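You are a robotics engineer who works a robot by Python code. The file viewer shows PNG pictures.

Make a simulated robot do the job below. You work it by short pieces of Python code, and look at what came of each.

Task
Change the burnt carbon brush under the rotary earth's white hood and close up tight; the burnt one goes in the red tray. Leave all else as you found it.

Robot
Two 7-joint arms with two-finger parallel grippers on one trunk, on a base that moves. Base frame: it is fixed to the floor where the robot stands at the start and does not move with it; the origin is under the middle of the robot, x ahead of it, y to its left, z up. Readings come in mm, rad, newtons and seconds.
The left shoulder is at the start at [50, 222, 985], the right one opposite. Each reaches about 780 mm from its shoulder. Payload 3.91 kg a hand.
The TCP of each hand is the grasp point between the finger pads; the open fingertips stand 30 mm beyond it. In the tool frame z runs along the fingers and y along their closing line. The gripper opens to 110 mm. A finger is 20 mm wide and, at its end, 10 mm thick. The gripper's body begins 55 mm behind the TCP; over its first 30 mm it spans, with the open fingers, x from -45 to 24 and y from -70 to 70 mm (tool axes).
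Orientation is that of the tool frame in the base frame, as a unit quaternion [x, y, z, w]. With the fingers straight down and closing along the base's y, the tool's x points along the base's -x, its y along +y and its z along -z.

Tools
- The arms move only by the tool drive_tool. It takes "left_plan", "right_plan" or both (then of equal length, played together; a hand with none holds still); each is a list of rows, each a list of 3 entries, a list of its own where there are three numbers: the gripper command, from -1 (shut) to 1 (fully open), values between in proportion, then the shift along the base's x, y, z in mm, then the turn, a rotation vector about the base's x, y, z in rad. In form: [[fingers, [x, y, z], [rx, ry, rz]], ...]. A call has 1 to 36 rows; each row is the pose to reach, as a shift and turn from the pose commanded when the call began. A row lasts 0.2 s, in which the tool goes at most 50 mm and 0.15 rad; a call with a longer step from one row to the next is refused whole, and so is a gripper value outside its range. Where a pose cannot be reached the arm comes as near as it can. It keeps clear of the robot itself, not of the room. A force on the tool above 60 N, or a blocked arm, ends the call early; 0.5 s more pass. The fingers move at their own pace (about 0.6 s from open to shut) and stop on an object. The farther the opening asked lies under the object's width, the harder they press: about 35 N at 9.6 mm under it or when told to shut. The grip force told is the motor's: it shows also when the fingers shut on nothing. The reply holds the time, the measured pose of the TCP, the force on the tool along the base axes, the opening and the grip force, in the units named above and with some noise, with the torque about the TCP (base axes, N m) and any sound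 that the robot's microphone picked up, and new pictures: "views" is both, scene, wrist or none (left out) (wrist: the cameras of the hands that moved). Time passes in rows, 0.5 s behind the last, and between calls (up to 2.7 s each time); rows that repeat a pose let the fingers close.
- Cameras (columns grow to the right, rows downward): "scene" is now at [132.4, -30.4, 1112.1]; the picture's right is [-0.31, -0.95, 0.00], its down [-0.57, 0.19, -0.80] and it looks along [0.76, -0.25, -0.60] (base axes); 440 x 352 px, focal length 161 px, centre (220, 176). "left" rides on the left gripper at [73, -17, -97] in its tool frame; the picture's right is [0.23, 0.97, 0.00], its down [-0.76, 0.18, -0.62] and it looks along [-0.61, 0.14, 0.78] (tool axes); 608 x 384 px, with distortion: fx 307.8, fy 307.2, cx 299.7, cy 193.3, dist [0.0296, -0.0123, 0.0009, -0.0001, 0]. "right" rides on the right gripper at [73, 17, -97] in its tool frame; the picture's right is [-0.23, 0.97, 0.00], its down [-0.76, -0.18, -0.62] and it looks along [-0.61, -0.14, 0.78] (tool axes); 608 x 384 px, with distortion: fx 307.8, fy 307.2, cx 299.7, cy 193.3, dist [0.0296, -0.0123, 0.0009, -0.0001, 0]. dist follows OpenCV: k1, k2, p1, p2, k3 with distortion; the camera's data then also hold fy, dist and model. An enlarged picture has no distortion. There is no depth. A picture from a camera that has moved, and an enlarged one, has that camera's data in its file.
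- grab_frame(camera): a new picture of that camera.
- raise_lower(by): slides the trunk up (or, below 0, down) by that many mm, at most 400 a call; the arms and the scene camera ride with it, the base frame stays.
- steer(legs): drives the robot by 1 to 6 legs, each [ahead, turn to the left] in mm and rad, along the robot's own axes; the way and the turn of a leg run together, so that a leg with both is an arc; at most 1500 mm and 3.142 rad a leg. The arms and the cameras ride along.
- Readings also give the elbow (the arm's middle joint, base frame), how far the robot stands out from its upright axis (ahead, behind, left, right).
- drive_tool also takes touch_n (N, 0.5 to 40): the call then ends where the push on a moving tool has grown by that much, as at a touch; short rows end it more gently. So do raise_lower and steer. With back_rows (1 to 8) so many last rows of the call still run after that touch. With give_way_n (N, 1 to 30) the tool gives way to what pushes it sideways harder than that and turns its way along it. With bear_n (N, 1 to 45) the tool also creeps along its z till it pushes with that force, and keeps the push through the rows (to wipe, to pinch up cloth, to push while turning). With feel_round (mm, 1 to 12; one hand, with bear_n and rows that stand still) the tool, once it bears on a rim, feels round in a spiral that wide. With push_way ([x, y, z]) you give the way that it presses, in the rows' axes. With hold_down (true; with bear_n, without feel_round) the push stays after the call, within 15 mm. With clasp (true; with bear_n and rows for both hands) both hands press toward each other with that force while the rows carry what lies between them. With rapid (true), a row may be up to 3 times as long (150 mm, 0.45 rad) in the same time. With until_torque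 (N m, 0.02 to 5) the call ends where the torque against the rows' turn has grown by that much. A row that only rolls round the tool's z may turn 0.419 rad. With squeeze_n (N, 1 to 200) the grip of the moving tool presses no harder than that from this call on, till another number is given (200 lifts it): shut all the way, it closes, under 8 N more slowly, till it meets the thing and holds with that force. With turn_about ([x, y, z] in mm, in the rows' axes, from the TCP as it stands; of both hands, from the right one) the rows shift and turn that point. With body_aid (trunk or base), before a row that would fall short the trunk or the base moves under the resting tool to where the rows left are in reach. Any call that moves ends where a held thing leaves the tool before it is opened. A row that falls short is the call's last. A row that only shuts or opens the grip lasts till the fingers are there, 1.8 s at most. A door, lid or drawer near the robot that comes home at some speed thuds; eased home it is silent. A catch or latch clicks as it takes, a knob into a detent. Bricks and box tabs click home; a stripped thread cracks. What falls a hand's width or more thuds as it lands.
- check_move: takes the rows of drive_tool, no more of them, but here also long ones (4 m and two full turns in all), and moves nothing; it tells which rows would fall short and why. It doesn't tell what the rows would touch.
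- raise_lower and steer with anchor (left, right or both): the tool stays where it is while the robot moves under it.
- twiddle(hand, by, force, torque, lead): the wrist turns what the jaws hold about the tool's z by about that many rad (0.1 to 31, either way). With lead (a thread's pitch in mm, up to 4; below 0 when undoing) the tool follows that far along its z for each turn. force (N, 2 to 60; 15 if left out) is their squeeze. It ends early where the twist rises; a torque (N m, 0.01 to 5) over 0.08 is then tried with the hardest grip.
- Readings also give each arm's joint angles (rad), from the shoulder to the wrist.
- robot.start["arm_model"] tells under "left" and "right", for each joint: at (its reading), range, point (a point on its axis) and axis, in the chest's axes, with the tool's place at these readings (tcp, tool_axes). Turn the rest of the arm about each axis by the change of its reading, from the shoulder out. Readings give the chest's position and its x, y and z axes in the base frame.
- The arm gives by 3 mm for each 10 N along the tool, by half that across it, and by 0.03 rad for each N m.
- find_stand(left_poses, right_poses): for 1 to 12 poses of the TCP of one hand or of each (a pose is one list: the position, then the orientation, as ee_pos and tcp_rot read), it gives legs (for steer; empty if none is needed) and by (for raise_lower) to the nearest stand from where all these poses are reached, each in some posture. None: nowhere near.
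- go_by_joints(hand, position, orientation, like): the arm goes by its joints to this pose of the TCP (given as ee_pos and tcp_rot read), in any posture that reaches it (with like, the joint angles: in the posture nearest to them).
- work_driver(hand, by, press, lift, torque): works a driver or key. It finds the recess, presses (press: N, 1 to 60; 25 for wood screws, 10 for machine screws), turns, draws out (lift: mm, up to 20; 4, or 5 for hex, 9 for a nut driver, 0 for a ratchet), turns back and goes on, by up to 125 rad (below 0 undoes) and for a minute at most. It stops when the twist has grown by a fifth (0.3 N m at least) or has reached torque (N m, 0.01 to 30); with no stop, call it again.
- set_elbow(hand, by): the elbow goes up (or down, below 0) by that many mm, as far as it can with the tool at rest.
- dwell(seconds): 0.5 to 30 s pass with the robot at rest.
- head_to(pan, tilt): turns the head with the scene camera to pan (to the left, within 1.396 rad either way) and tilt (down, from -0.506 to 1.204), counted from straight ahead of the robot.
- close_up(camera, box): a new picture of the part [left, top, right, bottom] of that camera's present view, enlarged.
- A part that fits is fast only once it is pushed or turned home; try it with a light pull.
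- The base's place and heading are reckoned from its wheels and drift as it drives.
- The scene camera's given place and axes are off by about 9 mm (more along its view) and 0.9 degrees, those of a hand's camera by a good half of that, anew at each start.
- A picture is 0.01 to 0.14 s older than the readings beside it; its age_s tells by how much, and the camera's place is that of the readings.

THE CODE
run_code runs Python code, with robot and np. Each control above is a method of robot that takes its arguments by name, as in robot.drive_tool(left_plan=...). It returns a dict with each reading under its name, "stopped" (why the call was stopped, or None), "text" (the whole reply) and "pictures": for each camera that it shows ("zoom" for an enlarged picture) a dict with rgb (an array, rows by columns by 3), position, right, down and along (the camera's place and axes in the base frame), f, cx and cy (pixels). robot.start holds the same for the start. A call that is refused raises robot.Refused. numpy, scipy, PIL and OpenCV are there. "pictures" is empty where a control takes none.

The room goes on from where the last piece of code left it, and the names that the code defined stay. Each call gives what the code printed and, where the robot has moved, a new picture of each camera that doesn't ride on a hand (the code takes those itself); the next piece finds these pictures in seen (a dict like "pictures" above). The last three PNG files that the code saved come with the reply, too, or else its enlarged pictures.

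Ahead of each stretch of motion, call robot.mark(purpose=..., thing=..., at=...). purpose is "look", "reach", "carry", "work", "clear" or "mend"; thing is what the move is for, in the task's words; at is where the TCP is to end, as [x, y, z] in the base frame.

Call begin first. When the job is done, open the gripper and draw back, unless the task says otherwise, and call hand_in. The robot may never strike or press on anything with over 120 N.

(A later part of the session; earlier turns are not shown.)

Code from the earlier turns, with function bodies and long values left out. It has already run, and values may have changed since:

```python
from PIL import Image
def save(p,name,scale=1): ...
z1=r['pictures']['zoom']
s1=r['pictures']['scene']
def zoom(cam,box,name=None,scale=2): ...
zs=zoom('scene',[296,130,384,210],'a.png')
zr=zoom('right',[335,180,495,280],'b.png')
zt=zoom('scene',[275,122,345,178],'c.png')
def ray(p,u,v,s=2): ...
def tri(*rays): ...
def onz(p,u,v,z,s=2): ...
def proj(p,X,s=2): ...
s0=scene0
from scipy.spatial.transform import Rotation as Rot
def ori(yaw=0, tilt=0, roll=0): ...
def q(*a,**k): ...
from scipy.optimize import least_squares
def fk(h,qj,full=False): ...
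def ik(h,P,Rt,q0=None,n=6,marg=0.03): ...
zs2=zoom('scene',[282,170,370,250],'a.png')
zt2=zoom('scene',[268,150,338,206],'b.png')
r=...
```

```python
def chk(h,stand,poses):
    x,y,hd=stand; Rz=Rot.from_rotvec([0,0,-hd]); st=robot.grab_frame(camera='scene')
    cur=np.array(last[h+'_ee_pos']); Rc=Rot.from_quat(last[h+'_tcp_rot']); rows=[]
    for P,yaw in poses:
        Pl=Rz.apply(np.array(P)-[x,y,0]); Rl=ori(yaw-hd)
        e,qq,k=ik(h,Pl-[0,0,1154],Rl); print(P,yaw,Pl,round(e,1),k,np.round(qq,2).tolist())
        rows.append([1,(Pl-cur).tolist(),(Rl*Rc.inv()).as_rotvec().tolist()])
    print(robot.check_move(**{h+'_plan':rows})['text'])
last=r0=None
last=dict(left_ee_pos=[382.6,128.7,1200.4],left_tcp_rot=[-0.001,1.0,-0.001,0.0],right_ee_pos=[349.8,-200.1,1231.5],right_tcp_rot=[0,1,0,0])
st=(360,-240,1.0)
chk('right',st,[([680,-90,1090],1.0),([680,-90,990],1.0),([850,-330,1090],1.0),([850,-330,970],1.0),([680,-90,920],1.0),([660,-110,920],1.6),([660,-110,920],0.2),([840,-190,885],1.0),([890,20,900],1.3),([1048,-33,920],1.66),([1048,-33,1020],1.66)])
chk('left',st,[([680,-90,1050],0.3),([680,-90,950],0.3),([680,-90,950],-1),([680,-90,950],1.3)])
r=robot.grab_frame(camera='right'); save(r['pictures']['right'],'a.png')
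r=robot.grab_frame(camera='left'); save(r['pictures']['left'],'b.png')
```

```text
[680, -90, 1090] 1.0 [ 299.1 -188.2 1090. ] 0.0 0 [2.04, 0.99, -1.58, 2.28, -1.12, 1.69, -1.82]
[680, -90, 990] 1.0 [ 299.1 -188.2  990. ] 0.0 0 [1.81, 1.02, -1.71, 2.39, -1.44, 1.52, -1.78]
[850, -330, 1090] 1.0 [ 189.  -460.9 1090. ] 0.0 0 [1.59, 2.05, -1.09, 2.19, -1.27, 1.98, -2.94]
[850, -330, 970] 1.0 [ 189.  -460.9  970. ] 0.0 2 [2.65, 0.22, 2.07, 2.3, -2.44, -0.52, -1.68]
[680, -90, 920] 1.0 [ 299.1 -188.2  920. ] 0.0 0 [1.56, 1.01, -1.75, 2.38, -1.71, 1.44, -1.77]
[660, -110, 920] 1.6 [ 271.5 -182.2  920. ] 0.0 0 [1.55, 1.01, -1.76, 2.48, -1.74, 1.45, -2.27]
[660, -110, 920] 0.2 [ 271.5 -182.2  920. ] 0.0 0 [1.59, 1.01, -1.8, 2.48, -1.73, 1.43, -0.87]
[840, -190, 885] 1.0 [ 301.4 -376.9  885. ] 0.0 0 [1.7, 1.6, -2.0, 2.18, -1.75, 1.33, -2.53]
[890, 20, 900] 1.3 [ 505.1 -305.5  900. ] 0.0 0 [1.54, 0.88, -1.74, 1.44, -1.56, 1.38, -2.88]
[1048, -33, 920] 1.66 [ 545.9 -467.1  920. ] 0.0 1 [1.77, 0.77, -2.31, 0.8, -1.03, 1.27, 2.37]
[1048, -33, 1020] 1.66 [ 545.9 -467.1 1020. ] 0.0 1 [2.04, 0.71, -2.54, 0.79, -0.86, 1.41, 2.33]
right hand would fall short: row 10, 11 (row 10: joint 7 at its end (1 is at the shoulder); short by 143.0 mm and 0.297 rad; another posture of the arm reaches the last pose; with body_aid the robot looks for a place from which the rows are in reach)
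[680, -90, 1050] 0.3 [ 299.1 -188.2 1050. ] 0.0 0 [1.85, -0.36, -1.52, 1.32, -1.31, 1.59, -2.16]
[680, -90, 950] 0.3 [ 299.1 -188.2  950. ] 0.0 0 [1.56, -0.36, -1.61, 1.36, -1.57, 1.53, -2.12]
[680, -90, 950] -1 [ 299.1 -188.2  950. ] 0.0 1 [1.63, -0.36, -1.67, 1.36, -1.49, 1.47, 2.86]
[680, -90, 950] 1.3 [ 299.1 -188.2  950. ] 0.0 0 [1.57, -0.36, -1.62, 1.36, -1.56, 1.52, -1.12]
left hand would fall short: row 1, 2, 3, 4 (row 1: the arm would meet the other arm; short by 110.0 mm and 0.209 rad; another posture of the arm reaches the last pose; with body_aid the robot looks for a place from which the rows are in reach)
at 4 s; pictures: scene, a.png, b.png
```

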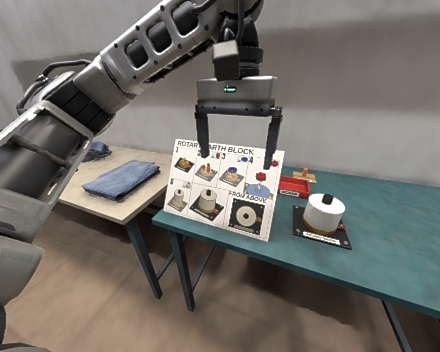

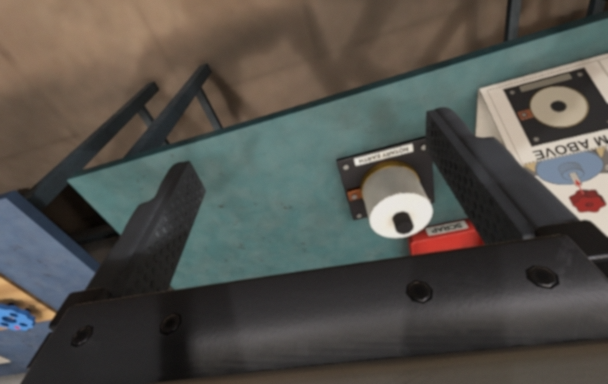

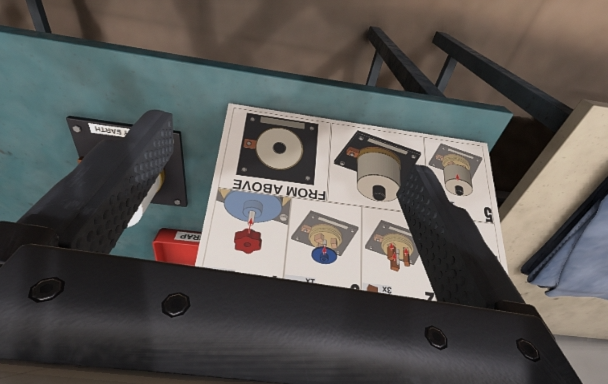

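```python
zr2=zoom('right',[305,130,481,241],'b.png')
zl2=zoom('left',[40,105,216,216],'c.png')
s2=robot.grab_frame(camera='scene')['pictures']['scene']
Rf=robot.grab_frame(camera='right')['pictures']['right']
zre=zoom('right',[0,0,608,384])
robot.mark(purpose='look',thing='rotary earth',at=[350,-200,1231])
r=robot.head_to(pan=-0.55,tilt=1.05); s3=r['pictures']['scene']; save(s3,'a.png',2); print({k:v for k,v in s3.items() if k!='rgb'})
```

```text
{'position': array([ 101.9,  -38. , 1246.5]), 'right': array([-0.5, -0.9,  0. ]), 'down': array([-0.7,  0.5, -0.5]), 'along': array([ 0.4, -0.3, -0.9]), 'f': 161.1, 'cx': 220.0, 'cy': 176.0, 'age_s': 0.03}
at 6 s; pictures: scene, b.png, c.png, a.png
```

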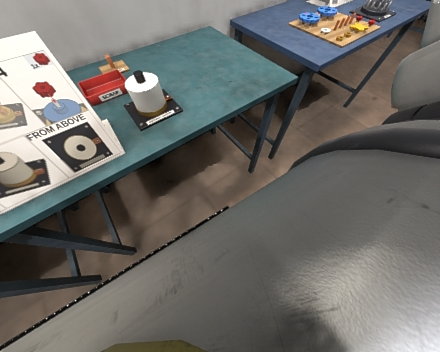

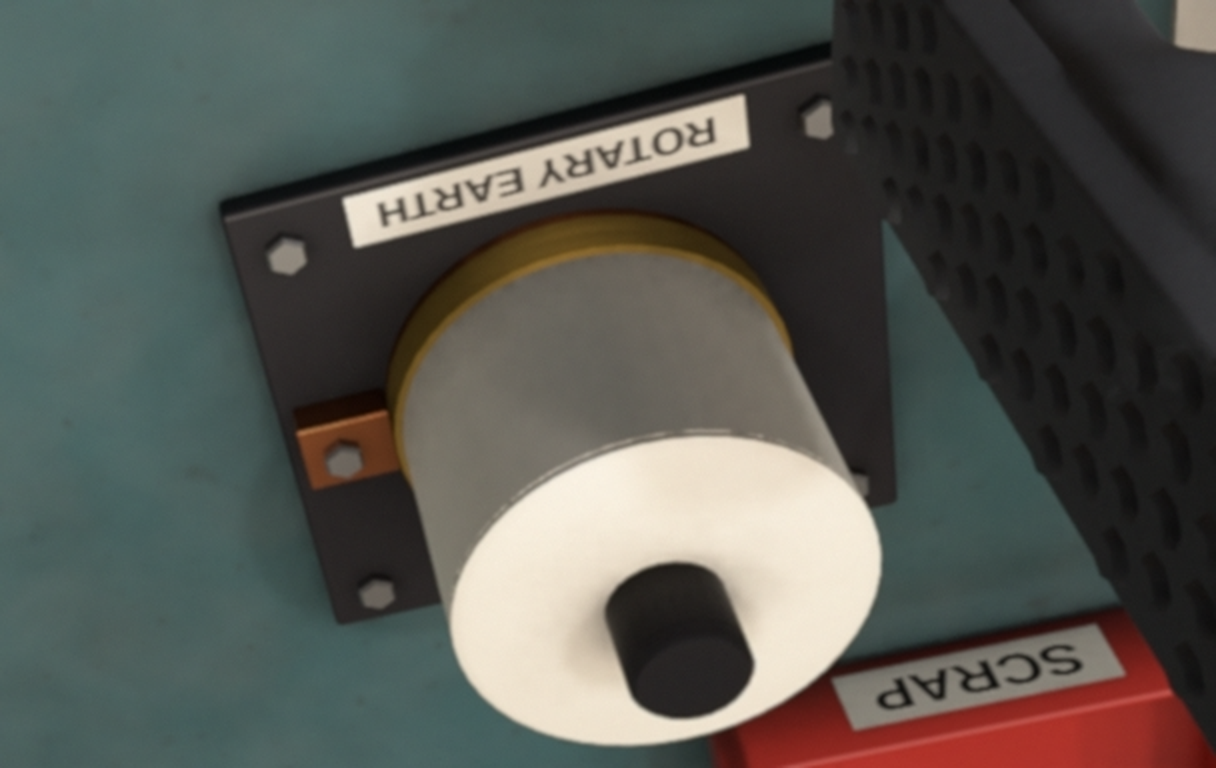

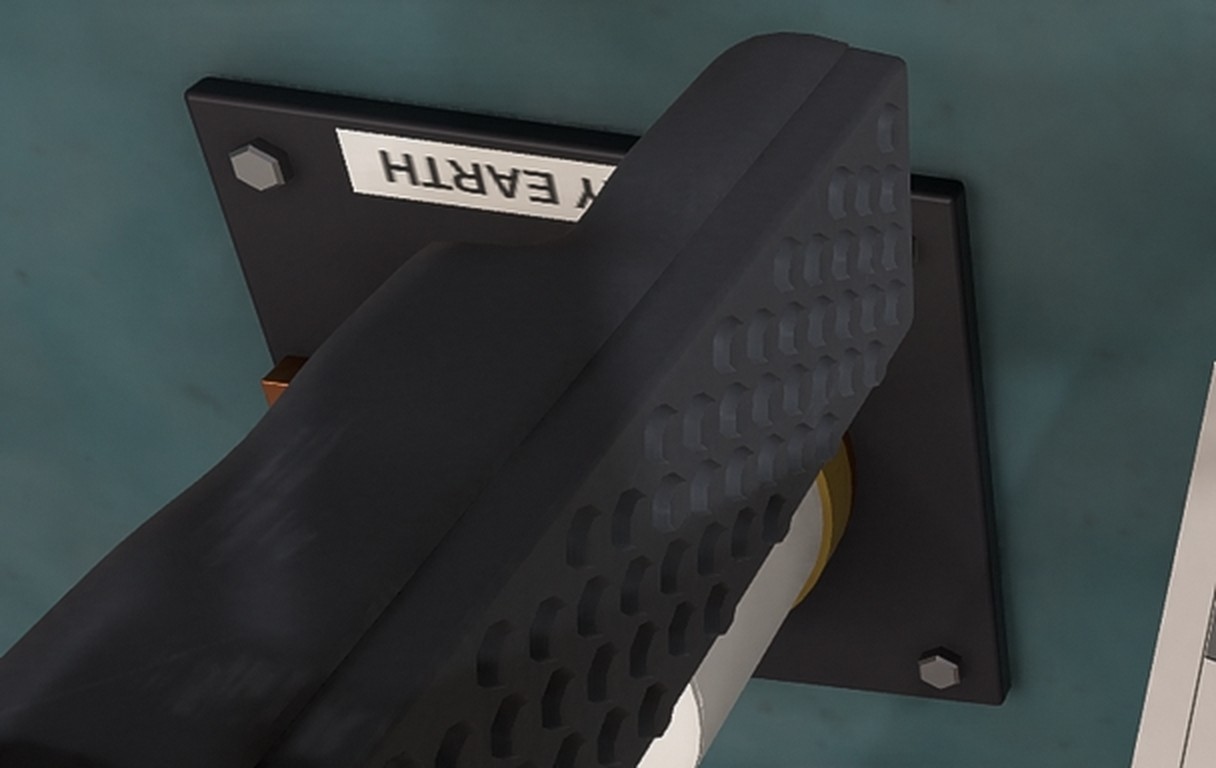

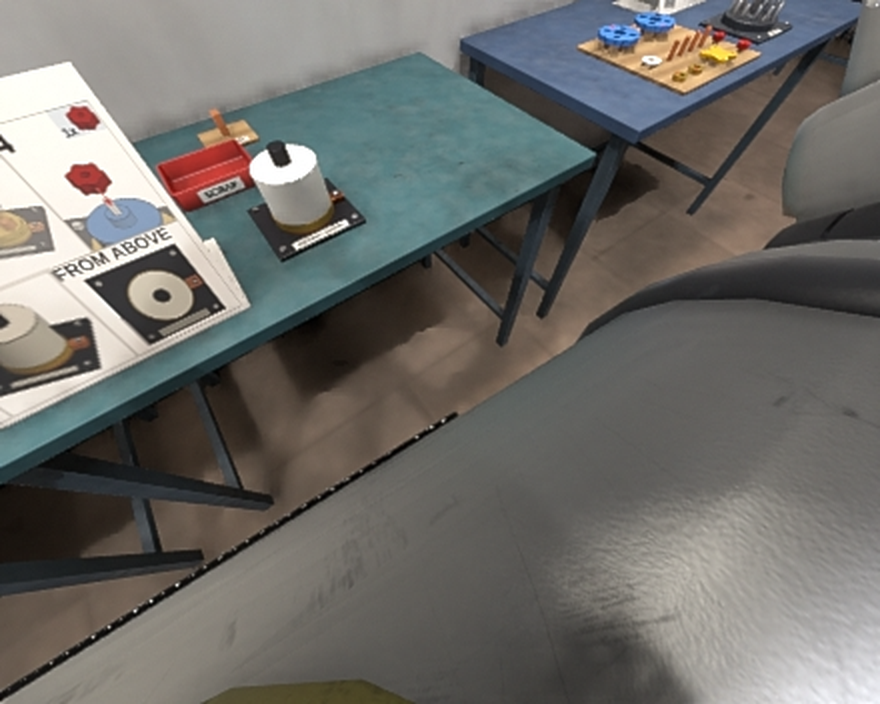

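```python
CAL={c:np.zeros(6) for c in ('scene','left','right')}
def cor(p,cam,c=None):
    c=CAL[cam] if c is None else c
    M=np.c_[p['right'],p['down'],p['along']]; M2=M@Rot.from_rotvec(c[:3]).as_matrix()
    o=dict(p); o['position']=np.array(p['position'])+M@c[3:]; o['right'],o['down'],o['along']=M2.T
    return o
OBS=[]
def add(p,cam,s=2,sig=None,**pts):
    for k,uv in pts.items(): OBS.append((p,cam,s,k,np.array(uv,float),sig))
add(zs,'scene',boltFR=(701,613),boltFL=(184,523),boltBL=(153,355),lug=(637,473),knob=(512,146),labFR=(636,632),labFL=(244,561),labBR=(624,603),labBL=(239,536))
add(zs2,'scene',boltFR=(617,637),boltFL=(193,530),boltBL=(185,325),lug=(579,485),knob=(463,234),labFR=(562,656),labFL=(243,574),labBR=(553,620),labBL=(240,541))
add(z1,'scene',1,boltFR=(346,225),labFR=(334,239),labFL=(220,262),boltFL=(196,256),boltBL=(175,198),knob=(240,86),brush=(168,82))
add(zt,'scene',brush=(496,201)); add(zt2,'scene',brush=(476,236),knob=(762,583))
add(zr,'right',boltFR=(188,412),labFR=(272,335),labFL=(866,206),labBR=(286,395),labBL=(868,272))
add(zr2,'right',boltFR=(287,257),lug=(343,461),knob=(692,676),labFR=(343,199),labFL=(744,95),labBR=(354,247),labBL=(749,148))
add(zl2,'left',boltFR=(254,167),boltBL=(938,671),labFR=(336,129),labBR=(354,191))
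def BA(OBS,extra=None,show=True):
    names=sorted({o[3] for o in OBS}); names=[n for n in names if sum(o[3]==n for o in OBS)>1]
    obs=[o for o in OBS if o[3] in names]
    X0=[tri(*[ray(cor(o[0],o[1]),*o[4],o[2]) for o in obs if o[3]==n])[0] for n in names]
    cams=['scene','left','right']
    pri=np.r_[[.009]*3,4,4,7,[.005]*3,2.3,2.3,4,[.005]*3,2.3,2.3,4]
    def f(x):
        C={c:x[6*i:6*i+6] for i,c in enumerate(cams)}; X=dict(zip(names,x[18:].reshape(-1,3)))
        res=[x[:18]/pri]
        for p,cam,s,k,uv,sig in obs:
            res.append((proj(cor(p,cam,C[cam]),X[k],s)[0]-uv)/(s*p['f'])/(sig or 0.002))
        if extra: res.append(extra(C,X))
        return np.concatenate(res)
    r=least_squares(f,np.r_[np.concatenate([CAL[c] for c in cams]),np.ravel(X0)],x_scale=np.r_[pri,np.ones(3*len(names))])
    X=dict(zip(names,r.x[18:].reshape(-1,3)))
    sd=np.sqrt(np.diag(np.linalg.inv(r.jac.T@r.jac)))
    for i,c in enumerate(cams):
        CAL[c]=r.x[6*i:6*i+6]
        if show: print(c,np.round(CAL[c][:3],4).tolist(),CAL[c][3:],sd[6*i+3:6*i+6])
    if show:
        for i,n in enumerate(names): print(n,X[n],sd[18+3*i:21+3*i])
        print('rms',np.sqrt(np.mean(r.fun[18:]**2)),'max',np.abs(r.fun[18:]).max())
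    return X
X=BA(OBS)
s3c=cor(s3,'scene'); zt_=X['labFR'][2]-8
print([onz(s3c,u,v,zt_) for u,v in [(0,467),(300,309),(595,155)]])
print([onz(cor(zre,'right'),u,v,zt_,1) for u,v in [(68,181),(330,102),(600,23)]])
save(zre,'a.png')
```

```text
scene [-0.0106, 0.0001, 0.0132] [ 3.7  5.2 -6.7] [2.3 2.4 1.6]
left [-0.0007, 0.0013, -0.0004] [ 0.7  0.2 -1.6] [2.1 2.  3.2]
right [-0.0023, 0.0004, -0.0003] [ 0.3  0.2 -1.3] [1.9 1.9 2.9]
boltBL [724.1 -22.8 856.5] [4.1 2.5 3.5]
boltFL [595.4 -31.8 856. ] [4.6 2.2 3.7]
boltFR [ 604.9 -171.7  856.7] [2.5 2.2 2.8]
brush [1037.3  -44.2  893.3] [11.   3.7  4.2]
knob [664.1 -97.1 973.8] [2.6 2.3 2.7]
labBL [602.3 -49.5 851.3] [2.7 2.2 2.9]
labBR [ 608.4 -154.   852.7] [2.5 2.2 2.8]
labFL [585.9 -50.7 851.4] [2.6 2.1 2.9]
labFR [ 593.2 -154.9  851.8] [2.4 2.2 2.8]
lug [ 669.9 -166.   867.9] [3.1 2.4 3. ]
rms 0.31969998165729036 max 1.0438975248320925
[array([438.2, 380.8, 843.8]), array([469.7, -11.5, 843.8]), array([ 521.8, -702. ,  843.8])]
[array([ 522. , -707.4,  843.8]), array([ 480.8, -181.7,  843.8]), array([453.8, 206. , 843.8])]
at 6 s; pictures: a.png
```

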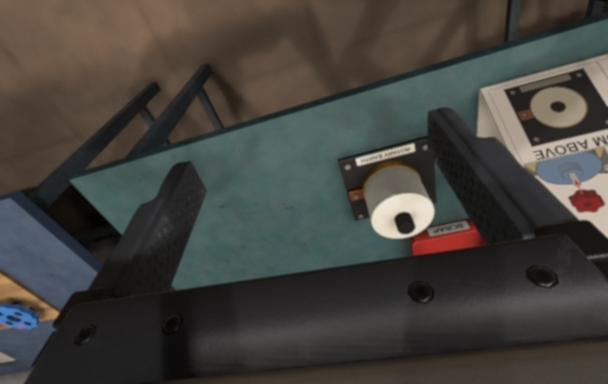

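```python
s0c=cor(s0,'scene')
im=Image.fromarray(s0['rgb']).crop((180,180,440,352)).resize((1040,688),Image.LANCZOS); im.save('a.png')
for z in (0,50,100,200,300): print(z,onz(s0c,243,326,z,1),onz(s0c,228,335,z,1),onz(s0c,255,325,z,1))
print('leg',onz(s0c,284,245,0,1),onz(s3c,501,345,0),onz(s3c,541,316,0))
print('leg top',tri(ray(s0c,322,160,1),ray(s3c,545,198)))
def chk2(stand,L,Rr):
    x,y,hd=stand; Rz=Rot.from_rotvec([0,0,-hd]); plans={}
    for h,poses in (('left',L),('right',Rr)):
        cur=np.array(last[h+'_ee_pos']); Rc=Rot.from_quat(last[h+'_tcp_rot']); rows=[]
        for pz in poses:
            if pz is None: rows.append([1,[0,0,0],[0,0,0]]); continue
            P,yaw=pz
            Pl=Rz.apply(np.array(P)-[x,y,0]); Rl=ori(yaw-hd)
            e,qq,k=ik(h,Pl-[0,0,1154],Rl); print(h,P,yaw,Pl,round(e,1),k,np.round(qq,2).tolist())
            rows.append([1,(Pl-cur).tolist(),[0,0,yaw-hd]])
        plans[h+'_plan']=rows
    print(robot.check_move(**plans)['text'])
chk2((360,-285,1.05),[None,None,None,([664,-97,1050],1.0),([664,-97,950],1.0),([664,-97,950],2.5),([664,-97,950],4),None,None,None],
 [([664,-97,985],1.0),([664,-97,1080],1.0),([860,-300,1080],0.3),([860,-300,960],0.3),([860,-300,1080],0.3),([860,-300,1080],0.3),([860,-300,1080],0.3),([860,-300,1080],0.3),([1035,-44,1000],-1.49),([1035,-44,910],-1.49)])
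```

```text
0 [ 268.1 -192.1    0. ] [ 261.8 -107.6    0. ] [ 251.7 -252.     0. ]
50 [ 261.6 -184.9   50. ] [ 255.6 -104.2   50. ] [ 246.  -242.1   50. ]
100 [ 255.  -177.6  100. ] [ 249.3 -100.7  100. ] [ 240.2 -232.2  100. ]
200 [ 242.  -163.2  200. ] [236.9 -93.9 200. ] [ 228.6 -212.3  200. ]
300 [ 229.  -148.7  300. ] [224.4 -87.  300. ] [ 217.1 -192.4  300. ]
leg [ 569.7 -659.7    0. ] [ 573.  -651.4    0. ] [ 598.3 -907.8    0. ]
leg top (array([ 555.6, -634.7,  740.6]), [8.0, 8.0])
left [664, -97, 1050] 1.0 [ 314.3 -170.2 1050. ] 0.0 0 [1.83, -0.29, -1.51, 1.36, -1.33, 1.61, -1.53]
left [664, -97, 950] 1.0 [ 314.3 -170.2  950. ] 0.0 0 [1.58, -0.29, -1.62, 1.4, -1.56, 1.52, -1.5]
left [664, -97, 950] 2.5 [ 314.3 -170.2  950. ] 0.0 0 [1.61, -0.29, -1.65, 1.4, -1.52, 1.49, -0.0]
left [664, -97, 950] 4 [ 314.3 -170.2  950. ] 0.0 0 [1.64, -0.3, -1.68, 1.4, -1.48, 1.46, 1.5]
right [664, -97, 985] 1.0 [ 314.3 -170.2  985. ] 0.0 0 [1.77, 0.93, -1.71, 2.32, -1.46, 1.51, -1.71]
right [664, -97, 1080] 1.0 [ 314.3 -170.2 1080. ] 0.0 0 [2.01, 0.91, -1.6, 2.23, -1.16, 1.66, -1.75]
right [860, -300, 1080] 0.3 [ 235.8 -441.2 1080. ] 0.0 0 [1.7, 1.86, -1.23, 2.17, -1.33, 1.98, -2.04]
right [860, -300, 960] 0.3 [ 235.8 -441.2  960. ] 0.0 0 [1.87, 1.98, -1.8, 2.26, -1.63, 1.68, -2.1]
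right [860, -300, 1080] 0.3 [ 235.8 -441.2 1080. ] 0.0 0 [1.7, 1.86, -1.23, 2.17, -1.33, 1.98, -2.04]
right [860, -300, 1080] 0.3 [ 235.8 -441.2 1080. ] 0.0 0 [1.7, 1.86, -1.23, 2.17, -1.33, 1.98, -2.04]
right [860, -300, 1080] 0.3 [ 235.8 -441.2 1080. ] 0.0 0 [1.7, 1.86, -1.23, 2.17, -1.33, 1.98, -2.04]
right [860, -300, 1080] 0.3 [ 235.8 -441.2 1080. ] 0.0 0 [1.7, 1.86, -1.23, 2.17, -1.33, 1.98, -2.04]
right [1035, -44, 1000] -1.49 [ 544.9 -465.6 1000. ] 0.0 0 [1.74, 0.85, -1.79, 0.82, -1.42, 1.58, -0.64]
right [1035, -44, 910] -1.49 [ 544.9 -465.6  910. ] 0.0 0 [1.54, 0.85, -1.76, 0.81, -1.44, 1.41, -0.65]
every row is in reach
at 6 s; pictures: scene, a.png
```

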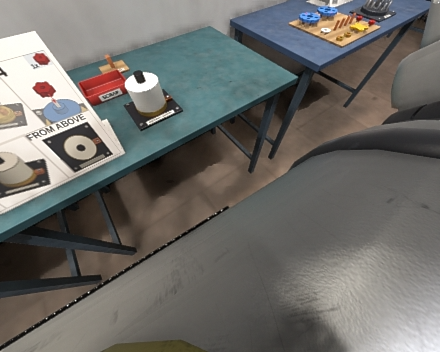

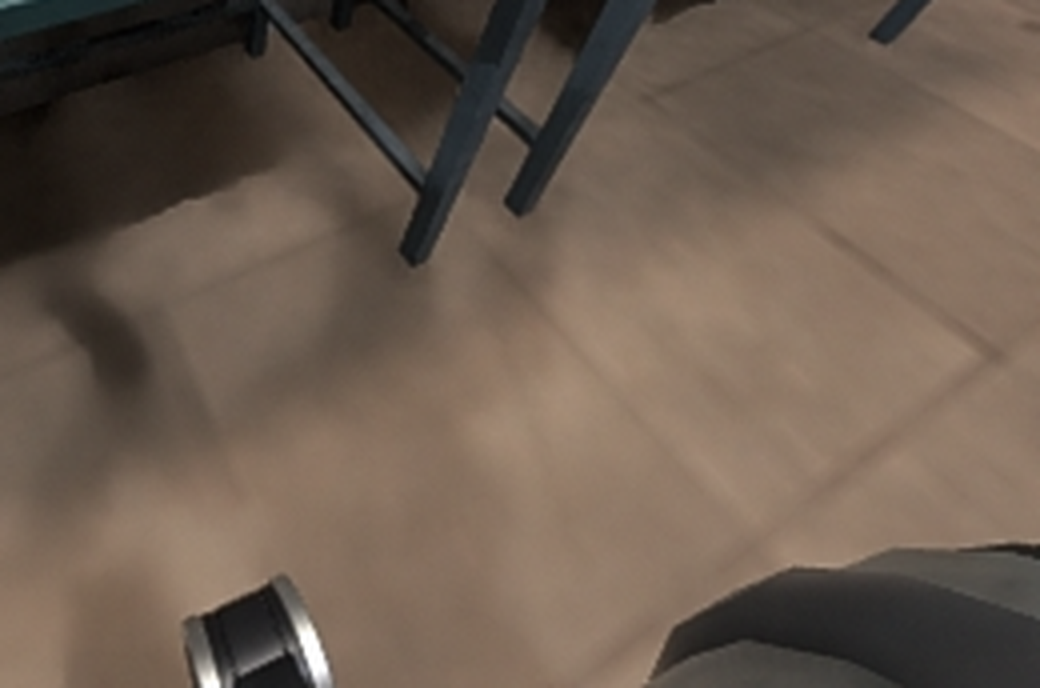

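```python
def sim(st,legs,n=30):
    x,y,h=st; out=[]
    for d,t in legs:
        for i in range(n):
            h+=t/n/2; x+=d/n*np.cos(h); y+=d/n*np.sin(h); h+=t/n/2; out.append((x,y,h))
    return np.array(out)
st0=(-3.3,-1.6,-0.002)
f=lambda v:sim(st0,[(0,v[0]),(v[1],0),(110,1.05-v[0])])[-1,:2]-[360,-285]
v=least_squares(f,[-0.8,400]).x; print(v.tolist())
path=sim(st0,[(0,v[0]),(v[1],0),(110,1.05-v[0])])
c=np.c_[path[:,0]+260*np.cos(path[:,2])+245*np.sin(path[:,2]),path[:,1]+260*np.sin(path[:,2])-245*np.cos(path[:,2])]
print('leg clearance',np.linalg.norm(c-[565,-635],axis=1).min(),c[:,1].min())
robot.mark(purpose='reach',thing='white hood',at=[708,-81,1231])
r=robot.steer(legs=[[0,float(v[0])],[float(v[1]),0]]); last=r; print(r['text'],path[59].tolist())
```

```text
[-0.826785875309326, 398.507617601152]
leg clearance 58.78014601151017 -655.4581083153977
time: 10.7
left_ee_pos: [614.5, -497.6, 1200.7]
left_tcp_rot: [0.412, 0.911, -0.001, 0.0]
left_force: [-0.2, -0.9, 0.5]
left_moment: [0.0, 0.02, 0.02]
left_opening: 109.9
left_grip_force: 0.0
left_joint angles: [1.984, 0.579, -1.3, 1.693, -1.131, 1.995, -1.883]
left_elbow: [731.9, -268.1, 1265.3]
right_ee_pos: [345.8, -690.3, 1232.8]
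right_tcp_rot: [0.412, 0.911, 0.0, 0.0]
right_force: [-0.3, -0.3, -0.4]
right_moment: [0.01, -0.01, -0.01]
right_opening: 110.1
right_grip_force: 0.2
right_joint angles: [2.222, 0.806, -1.468, 1.765, -0.97, 2.012, -2.021]
right_elbow: [95.3, -740.8, 1288.8]
trunk travel left (down, up): [-397.0, 86.0]
robot x, y, heading: [269.4, -293.3, -0.846]
stands out: [428.0, 293.0, 436.0, 488.0]
chest position: [265.2, -296.2, 1154.4]
chest axes: [[0.6607, -0.7507, -0.0004], [0.7507, 0.6607, 0.0], [0.0003, -0.0003, 1.0]]
head pan, tilt: [-0.552, 1.052] [265.99997220365174, -295.3445254932562, -0.8287858753093255]
at 11 s; pictures: scene
```

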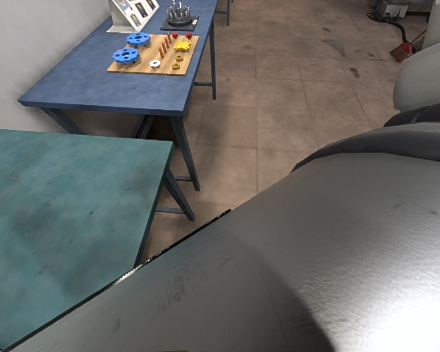

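```python
sc=cor(seen['scene'],'scene'); print(onz(sc,174,141,843,1),onz(sc,133,268,843,1),onz(sc,192,220,0,1))
print(sim((269.4,-293.3,-0.846),[(106,1.896)])[-1])
r=robot.steer(legs=[[106,1.896]]); last=r; print(r['text'])
r=robot.head_to(pan=-0.5,tilt=0.72); last=r
```

```text
[ 507.9 -720.2  843. ] [ 489.7 -355.2  843. ] [ 568.7 -658.7    0. ]
[ 359.8 -284.1    1. ]
time: 18.6
left_ee_pos: [608.5, -16.8, 1200.3]
left_tcp_rot: [-0.243, 0.97, 0.0, -0.001]
left_force: [-0.1, 0.0, 0.2]
left_moment: [-0.03, -0.01, 0.0]
left_opening: 109.9
left_grip_force: 0.0
left_joint angles: [1.983, 0.581, -1.3, 1.695, -1.131, 1.995, -1.883]
left_elbow: [407.5, 150.6, 1265.0]
right_ee_pos: [734.6, -321.3, 1233.4]
right_tcp_rot: [-0.243, 0.97, 0.0, 0.0]
right_force: [-0.3, -0.5, -0.1]
right_moment: [-0.01, -0.01, 0.07]
right_opening: 110.1
right_grip_force: 0.0
right_joint angles: [2.222, 0.806, -1.468, 1.763, -0.97, 2.012, -2.021]
right_elbow: [729.8, -576.9, 1291.1]
trunk travel left (down, up): [-397.0, 86.0]
robot x, y, heading: [329.2, -308.8, 0.492]
stands out: [427.0, 293.0, 437.0, 488.0]
chest position: [331.4, -308.9, 1155.2]
chest axes: [[0.8822, 0.4708, 0.0], [-0.4708, 0.8822, 0.0], [0.0, 0.0, 1.0]]
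head pan, tilt: [-0.552, 1.052]
stops so far: 1
stopped in leg 1: the robot was blocked (the scanner: something stands in the base's way); the commanded pose is now the measured one
at 20 s; pictures: scene
```

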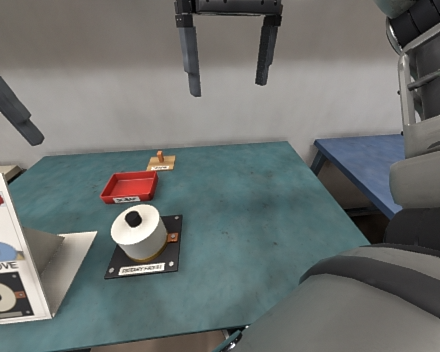

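```python
CMD={h:[np.array(last[h+'_ee_pos'],float),Rot.from_quat(last[h+'_tcp_rot'])] for h in ('left','right')}
robot.mark(purpose='look',thing='gap between trunk and table',at=[735,-321,1233])
rows=[[1,[0,0,0],[0,0,-2.8*(i+1)/7]] for i in range(7)]
print(robot.check_move(right_plan=rows)['text'])
r=robot.drive_tool(right_plan=rows,views='wrist'); last=r; print(r['text']); save(r['pictures']['right'],'a.png',2)
```

```text
every row is in reach
time: 21.8
left_ee_pos: [608.6, -16.9, 1200.4]
left_tcp_rot: [-0.243, 0.97, 0.0, -0.001]
left_force: [-0.7, 0.6, -0.7]
left_moment: [0.03, 0.02, 0.03]
left_opening: 109.9
left_grip_force: 0.1
left_joint angles: [1.984, 0.579, -1.3, 1.693, -1.131, 1.995, -1.883]
left_elbow: [407.5, 150.6, 1265.0]
right_ee_pos: [734.7, -321.3, 1233.7]
right_tcp_rot: [0.915, 0.402, -0.001, 0.0]
right_force: [-0.1, -0.3, 0.0]
right_moment: [0.02, -0.01, 0.02]
right_opening: 110.1
right_grip_force: 0.0
right_joint angles: [2.695, 0.73, -2.1, 1.761, -0.756, 1.742, 0.541]
right_elbow: [666.2, -595.5, 1360.6]
right joints allow a turn about the tool's z of: [2.618, -3.665]
trunk travel left (down, up): [-397.0, 86.0]
robot x, y, heading: [329.2, -308.8, 0.492]
stands out: [450.0, 293.0, 436.0, 480.0]
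chest position: [331.5, -308.9, 1154.8]
chest axes: [[0.8822, 0.4708, -0.0001], [-0.4708, 0.8822, 0.0001], [0.0001, 0.0, 1.0]]
head pan, tilt: [-0.499, 0.723]
stops so far: 1
at 22 s; pictures: scene, a.png
```

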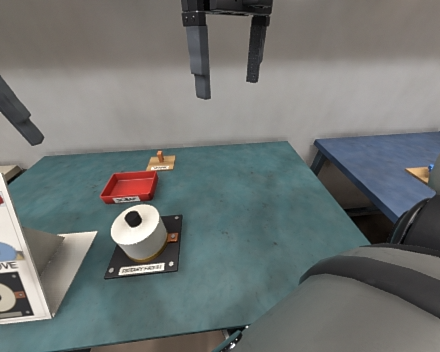

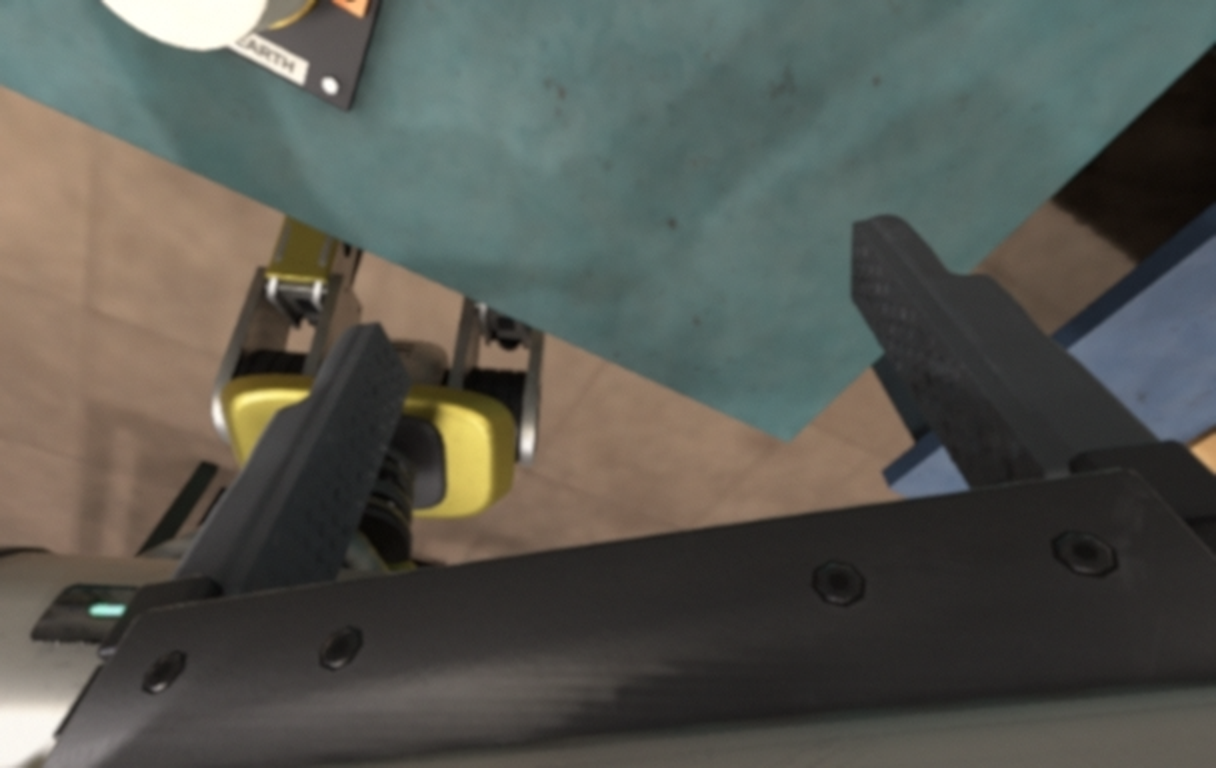

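```python
zb=zoom('right',[70,90,330,290],'a.png'); zbc=cor(zb,'right'); print(zb['position'])
Rz=Rot.from_rotvec([0,0,-0.49])
def loc(P): return Rz.apply(np.array(P)-[331.5,-308.9,0])
print(loc(zb['position']))
zoom('scene',[190,300,270,352],'b.png')
```

```text
[ 795.6 -276.8 1330.9]
[ 424.6 -190.1 1330.9]
at 22 s; pictures: a.png, b.png
```

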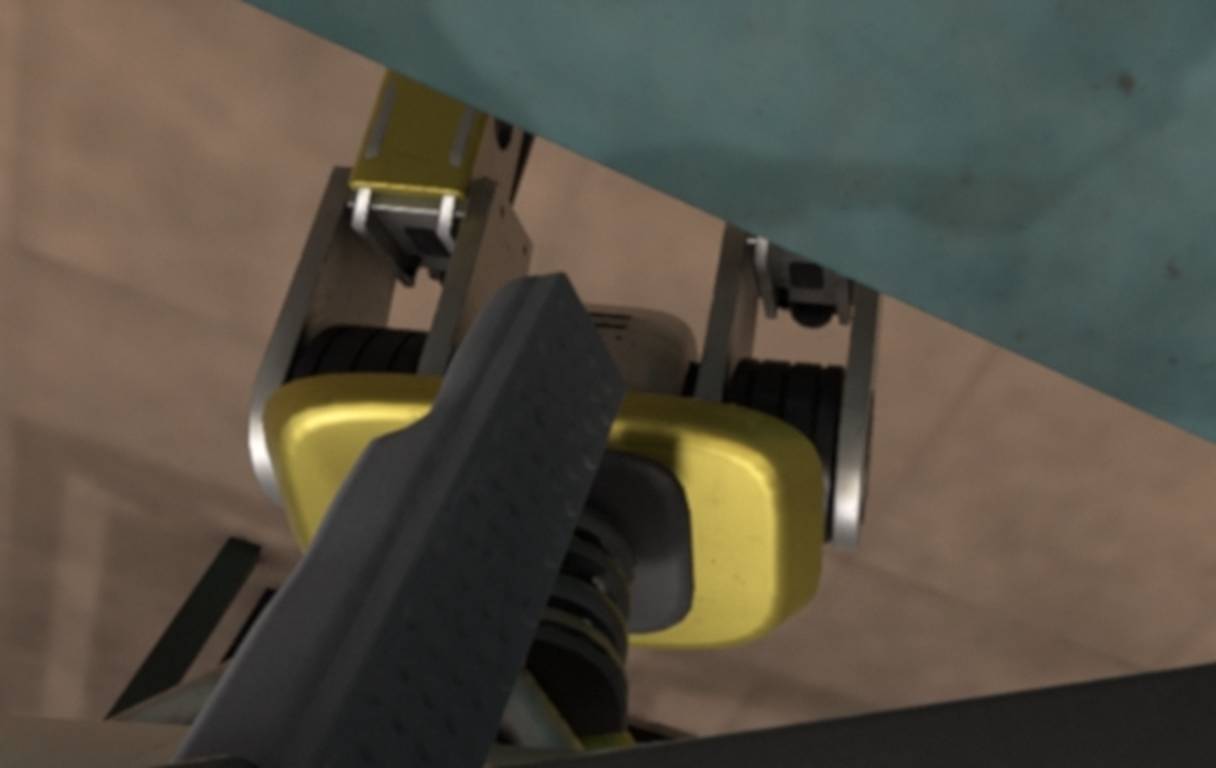

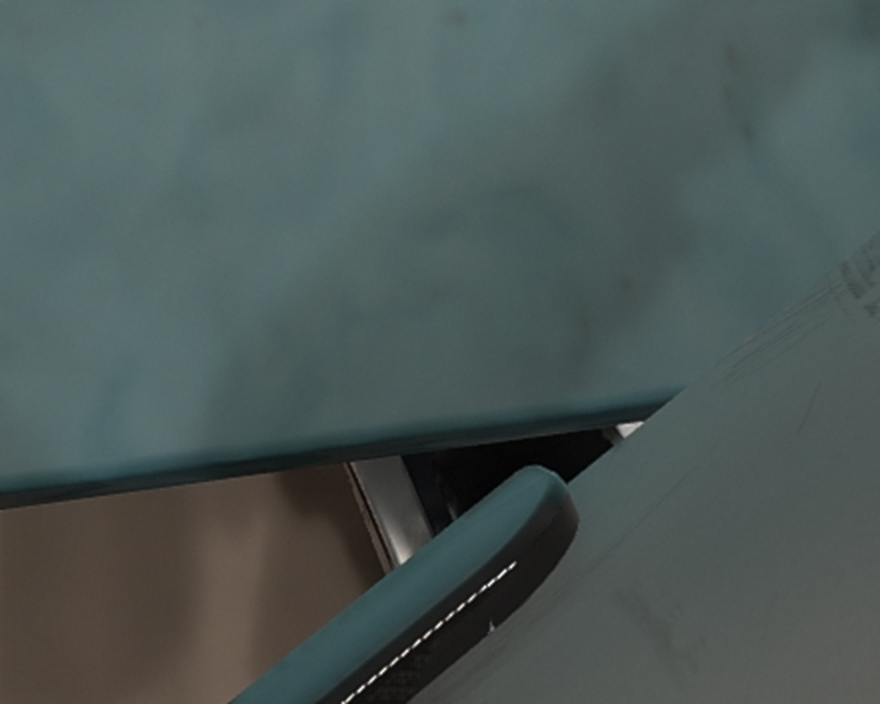

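```python
for z in (550,600,650,700,750,800,850,900):
    print(z,[loc(onz(zbc,u,v,z))[:2] for u,v in [(292,425),(768,470),(770,625),(258,455),(848,520),(340,170),(688,600)]])
print('edge',[loc(onz(zbc,u,v,843)) for u,v in [(240,0),(1215,444)]],[onz(zbc,u,v,843) for u,v in [(240,0),(1215,444)]])
zu=zoom('scene',[98,198,190,284],'a.png'); zv=zoom('scene',[95,140,185,212],'b.png')
zl3=robot.grab_frame(camera='left')['pictures']['left']; save(zl3,'c.png',2)
for P in ([1035,-44,915],[980,-44,915],[930,-44,915],[880,-44,915]):
    r=robot.find_stand(right_poses=[P+q(-1.49,0)]); print(P,r['legs'],r['by'],sim((329.2,-308.8,0.492),r['legs'])[-1].tolist() if r['legs'] else None)
    r=robot.find_stand(left_poses=[P+q(1.65,0)]); print(' L',P,r['legs'],r['by'],sim((329.2,-308.8,0.492),r['legs'])[-1].tolist() if r['legs'] else None)
```

```text
550 [array([-295.3,  335.6]), array([-303.9,  -73.1]), array([-514.9,  -73.5]), array([-334.3,  374.4]), array([-358.7, -146.2]), array([-38.2, 237.3]), array([-486.1,    6.5])]
600 [array([-249.2,  302. ]), array([-257.2,  -80.6]), array([-454.8,  -81. ]), array([-285.7,  338.3]), array([-308.6, -149. ]), array([ -8.6, 210. ]), array([-427.8,   -6.1])]
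650 [array([-203.1,  268.4]), array([-210.6,  -88.1]), array([-394.7,  -88.4]), array([-237.2,  302.2]), array([-258.5, -151.8]), array([ 21.1, 182.6]), array([-369.5,  -18.7])]
700 [array([-157.1,  234.7]), array([-164. ,  -95.6]), array([-334.6,  -95.9]), array([-188.6,  266.1]), array([-208.4, -154.6]), array([ 50.7, 155.3]), array([-311.3,  -31.3])]
750 [array([-111. ,  201.1]), array([-117.4, -103. ]), array([-274.5, -103.4]), array([-140.1,  230. ]), array([-158.2, -157.5]), array([ 80.3, 128. ]), array([-253. ,  -43.9])]
800 [array([-64.9, 167.5]), array([ -70.8, -110.5]), array([-214.4, -110.8]), array([-91.5, 193.9]), array([-108.1, -160.3]), array([109.9, 100.6]), array([-194.7,  -56.5])]
850 [array([-18.9, 133.9]), array([ -24.2, -118. ]), array([-154.3, -118.3]), array([-42.9, 157.8]), array([ -58. , -163.1]), array([139.6,  73.3]), array([-136.5,  -69. ])]
900 [array([ 27.2, 100.2]), array([  22.5, -125.5]), array([ -94.2, -125.8]), array([  5.6, 121.7]), array([  -7.9, -165.9]), array([169.2,  45.9]), array([-78.2, -81.6])]
edge [array([212.3, 100.2, 843. ]), array([  15. , -360.5,  843. ])] [array([ 471.6, -120.5,  843. ]), array([ 514.4, -619.9,  843. ])]
[1035, -44, 915] [[0.0, 0.983], [270.4, 0.0], [0.0, -0.459]] -200.0 [355.0637260773895, -39.63977323275691, 1.0160000000000053]
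 L [1035, -44, 915] [[0.0, 0.785], [106.1, 0.0], [0.0, -2.356]] -200.0 [359.9252828408025, -207.2462359419763, -1.078999999999999]
[980, -44, 915] [[0.0, 0.983], [270.4, 0.0], [0.0, -0.721]] -200.0 [355.0637260773895, -39.63977323275691, 0.7540000000000052]
 L [980, -44, 915] [[0.0, 0.785], [106.1, 0.0], [0.0, -1.833]] -200.0 [359.9252828408025, -207.2462359419763, -0.5560000000000003]
[930, -44, 915] [[0.0, 0.785], [106.1, 0.0], [0.0, -0.262]] -200.0 [359.9252828408025, -207.2462359419763, 1.0150000000000023]
 L [930, -44, 915] [[0.0, -1.047]] -200.0 [329.2, -308.8, -0.5550000000000003]
[880, -44, 915] [[0.0, 0.785], [106.1, 0.0], [0.0, -0.524]] -200.0 [359.9252828408025, -207.2462359419763, 0.7530000000000013]
 L [880, -44, 915] [[75.0, 0.0], [0.0, -0.524]] -200.0 [395.30423820971106, -273.37077914046466, -0.031999999999999654]
at 22 s; pictures: scene, a.png, b.png, c.png
```

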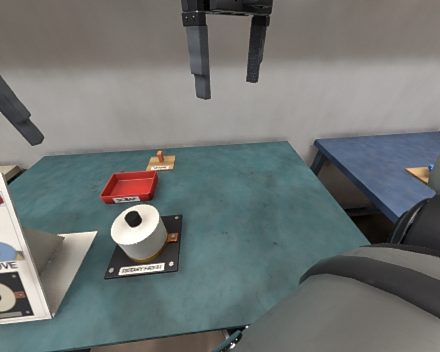

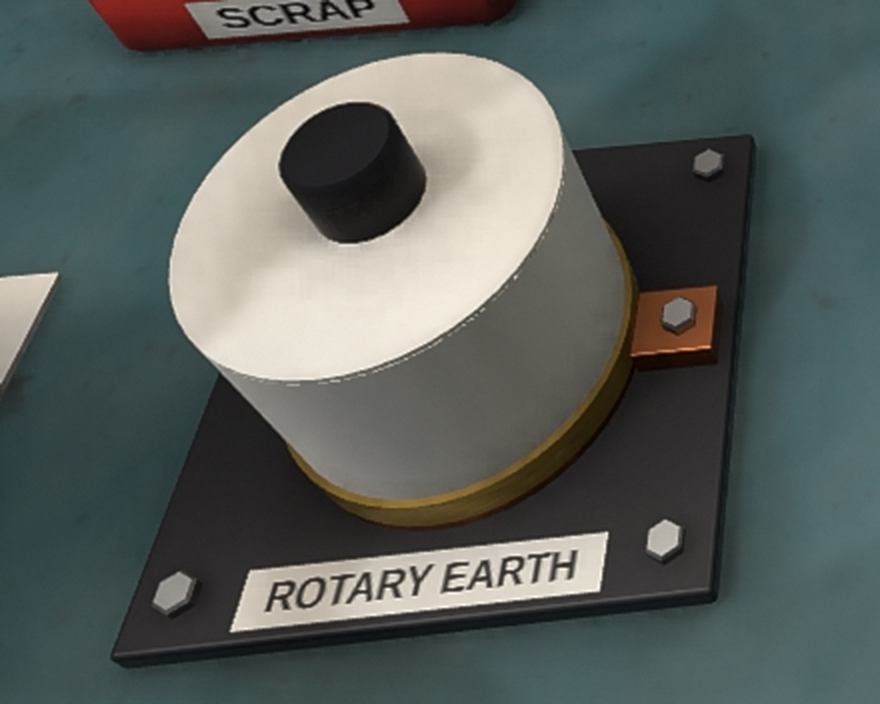

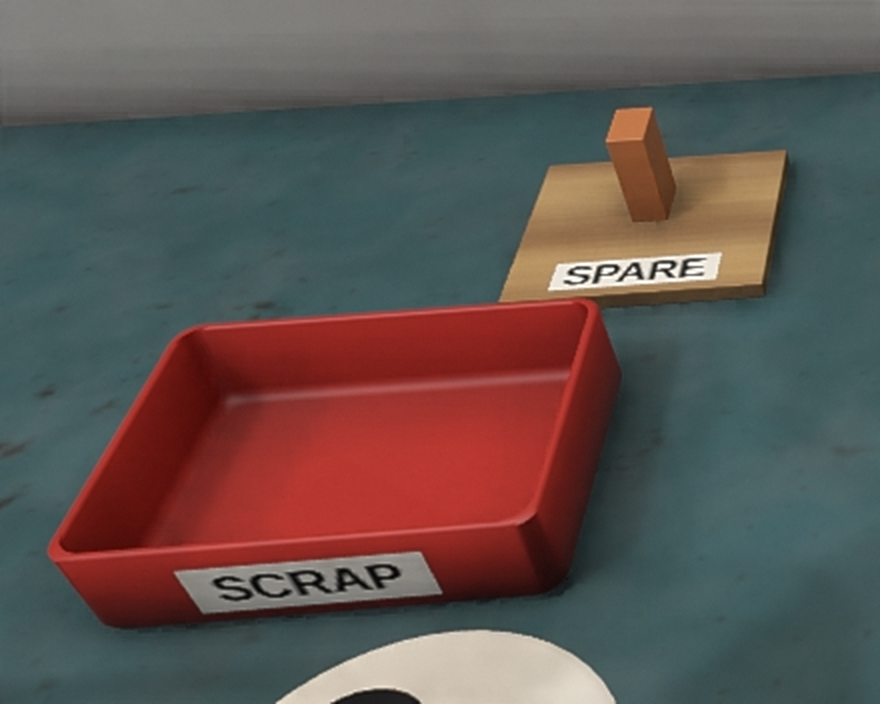

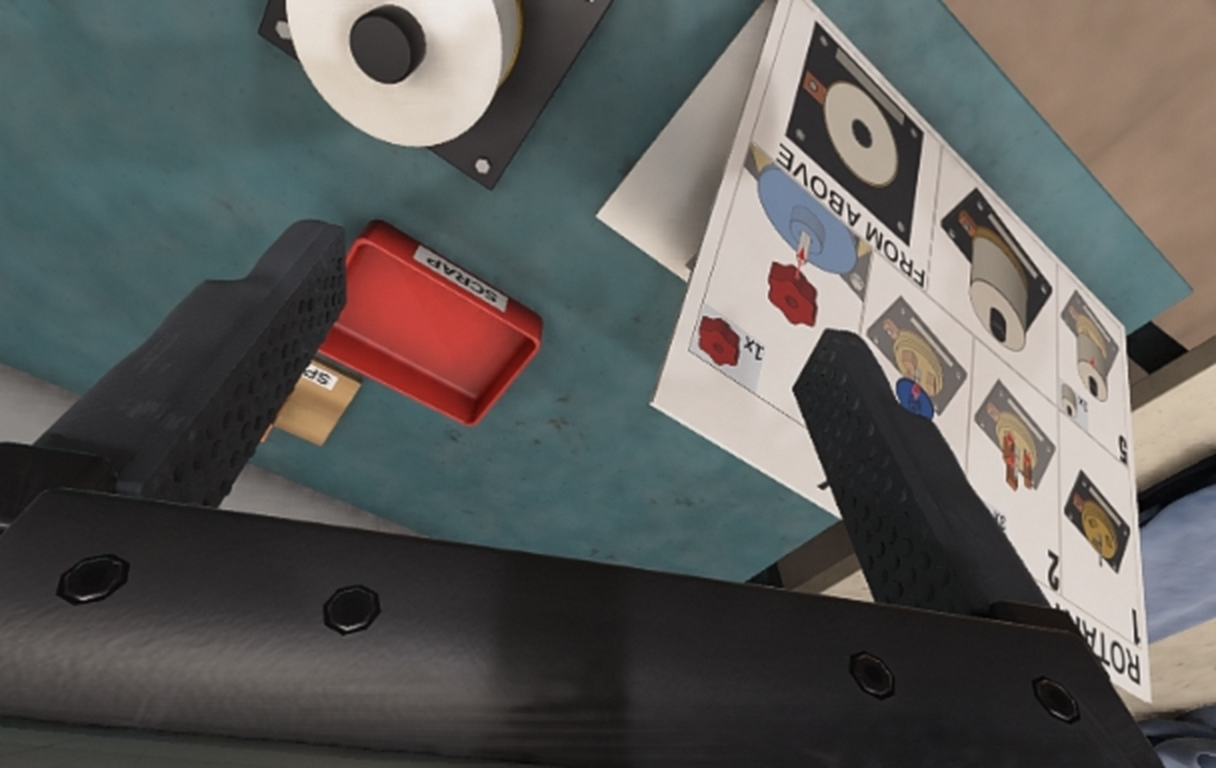

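```python
zl4=zoom('left',[120,0,320,126],'a.png')
zr4=zoom('right',[45,0,205,101],'b.png')
zl5=zoom('left',[120,100,340,239],'c.png')
```

```text
at 22 s; pictures: a.png, b.png, c.png
```

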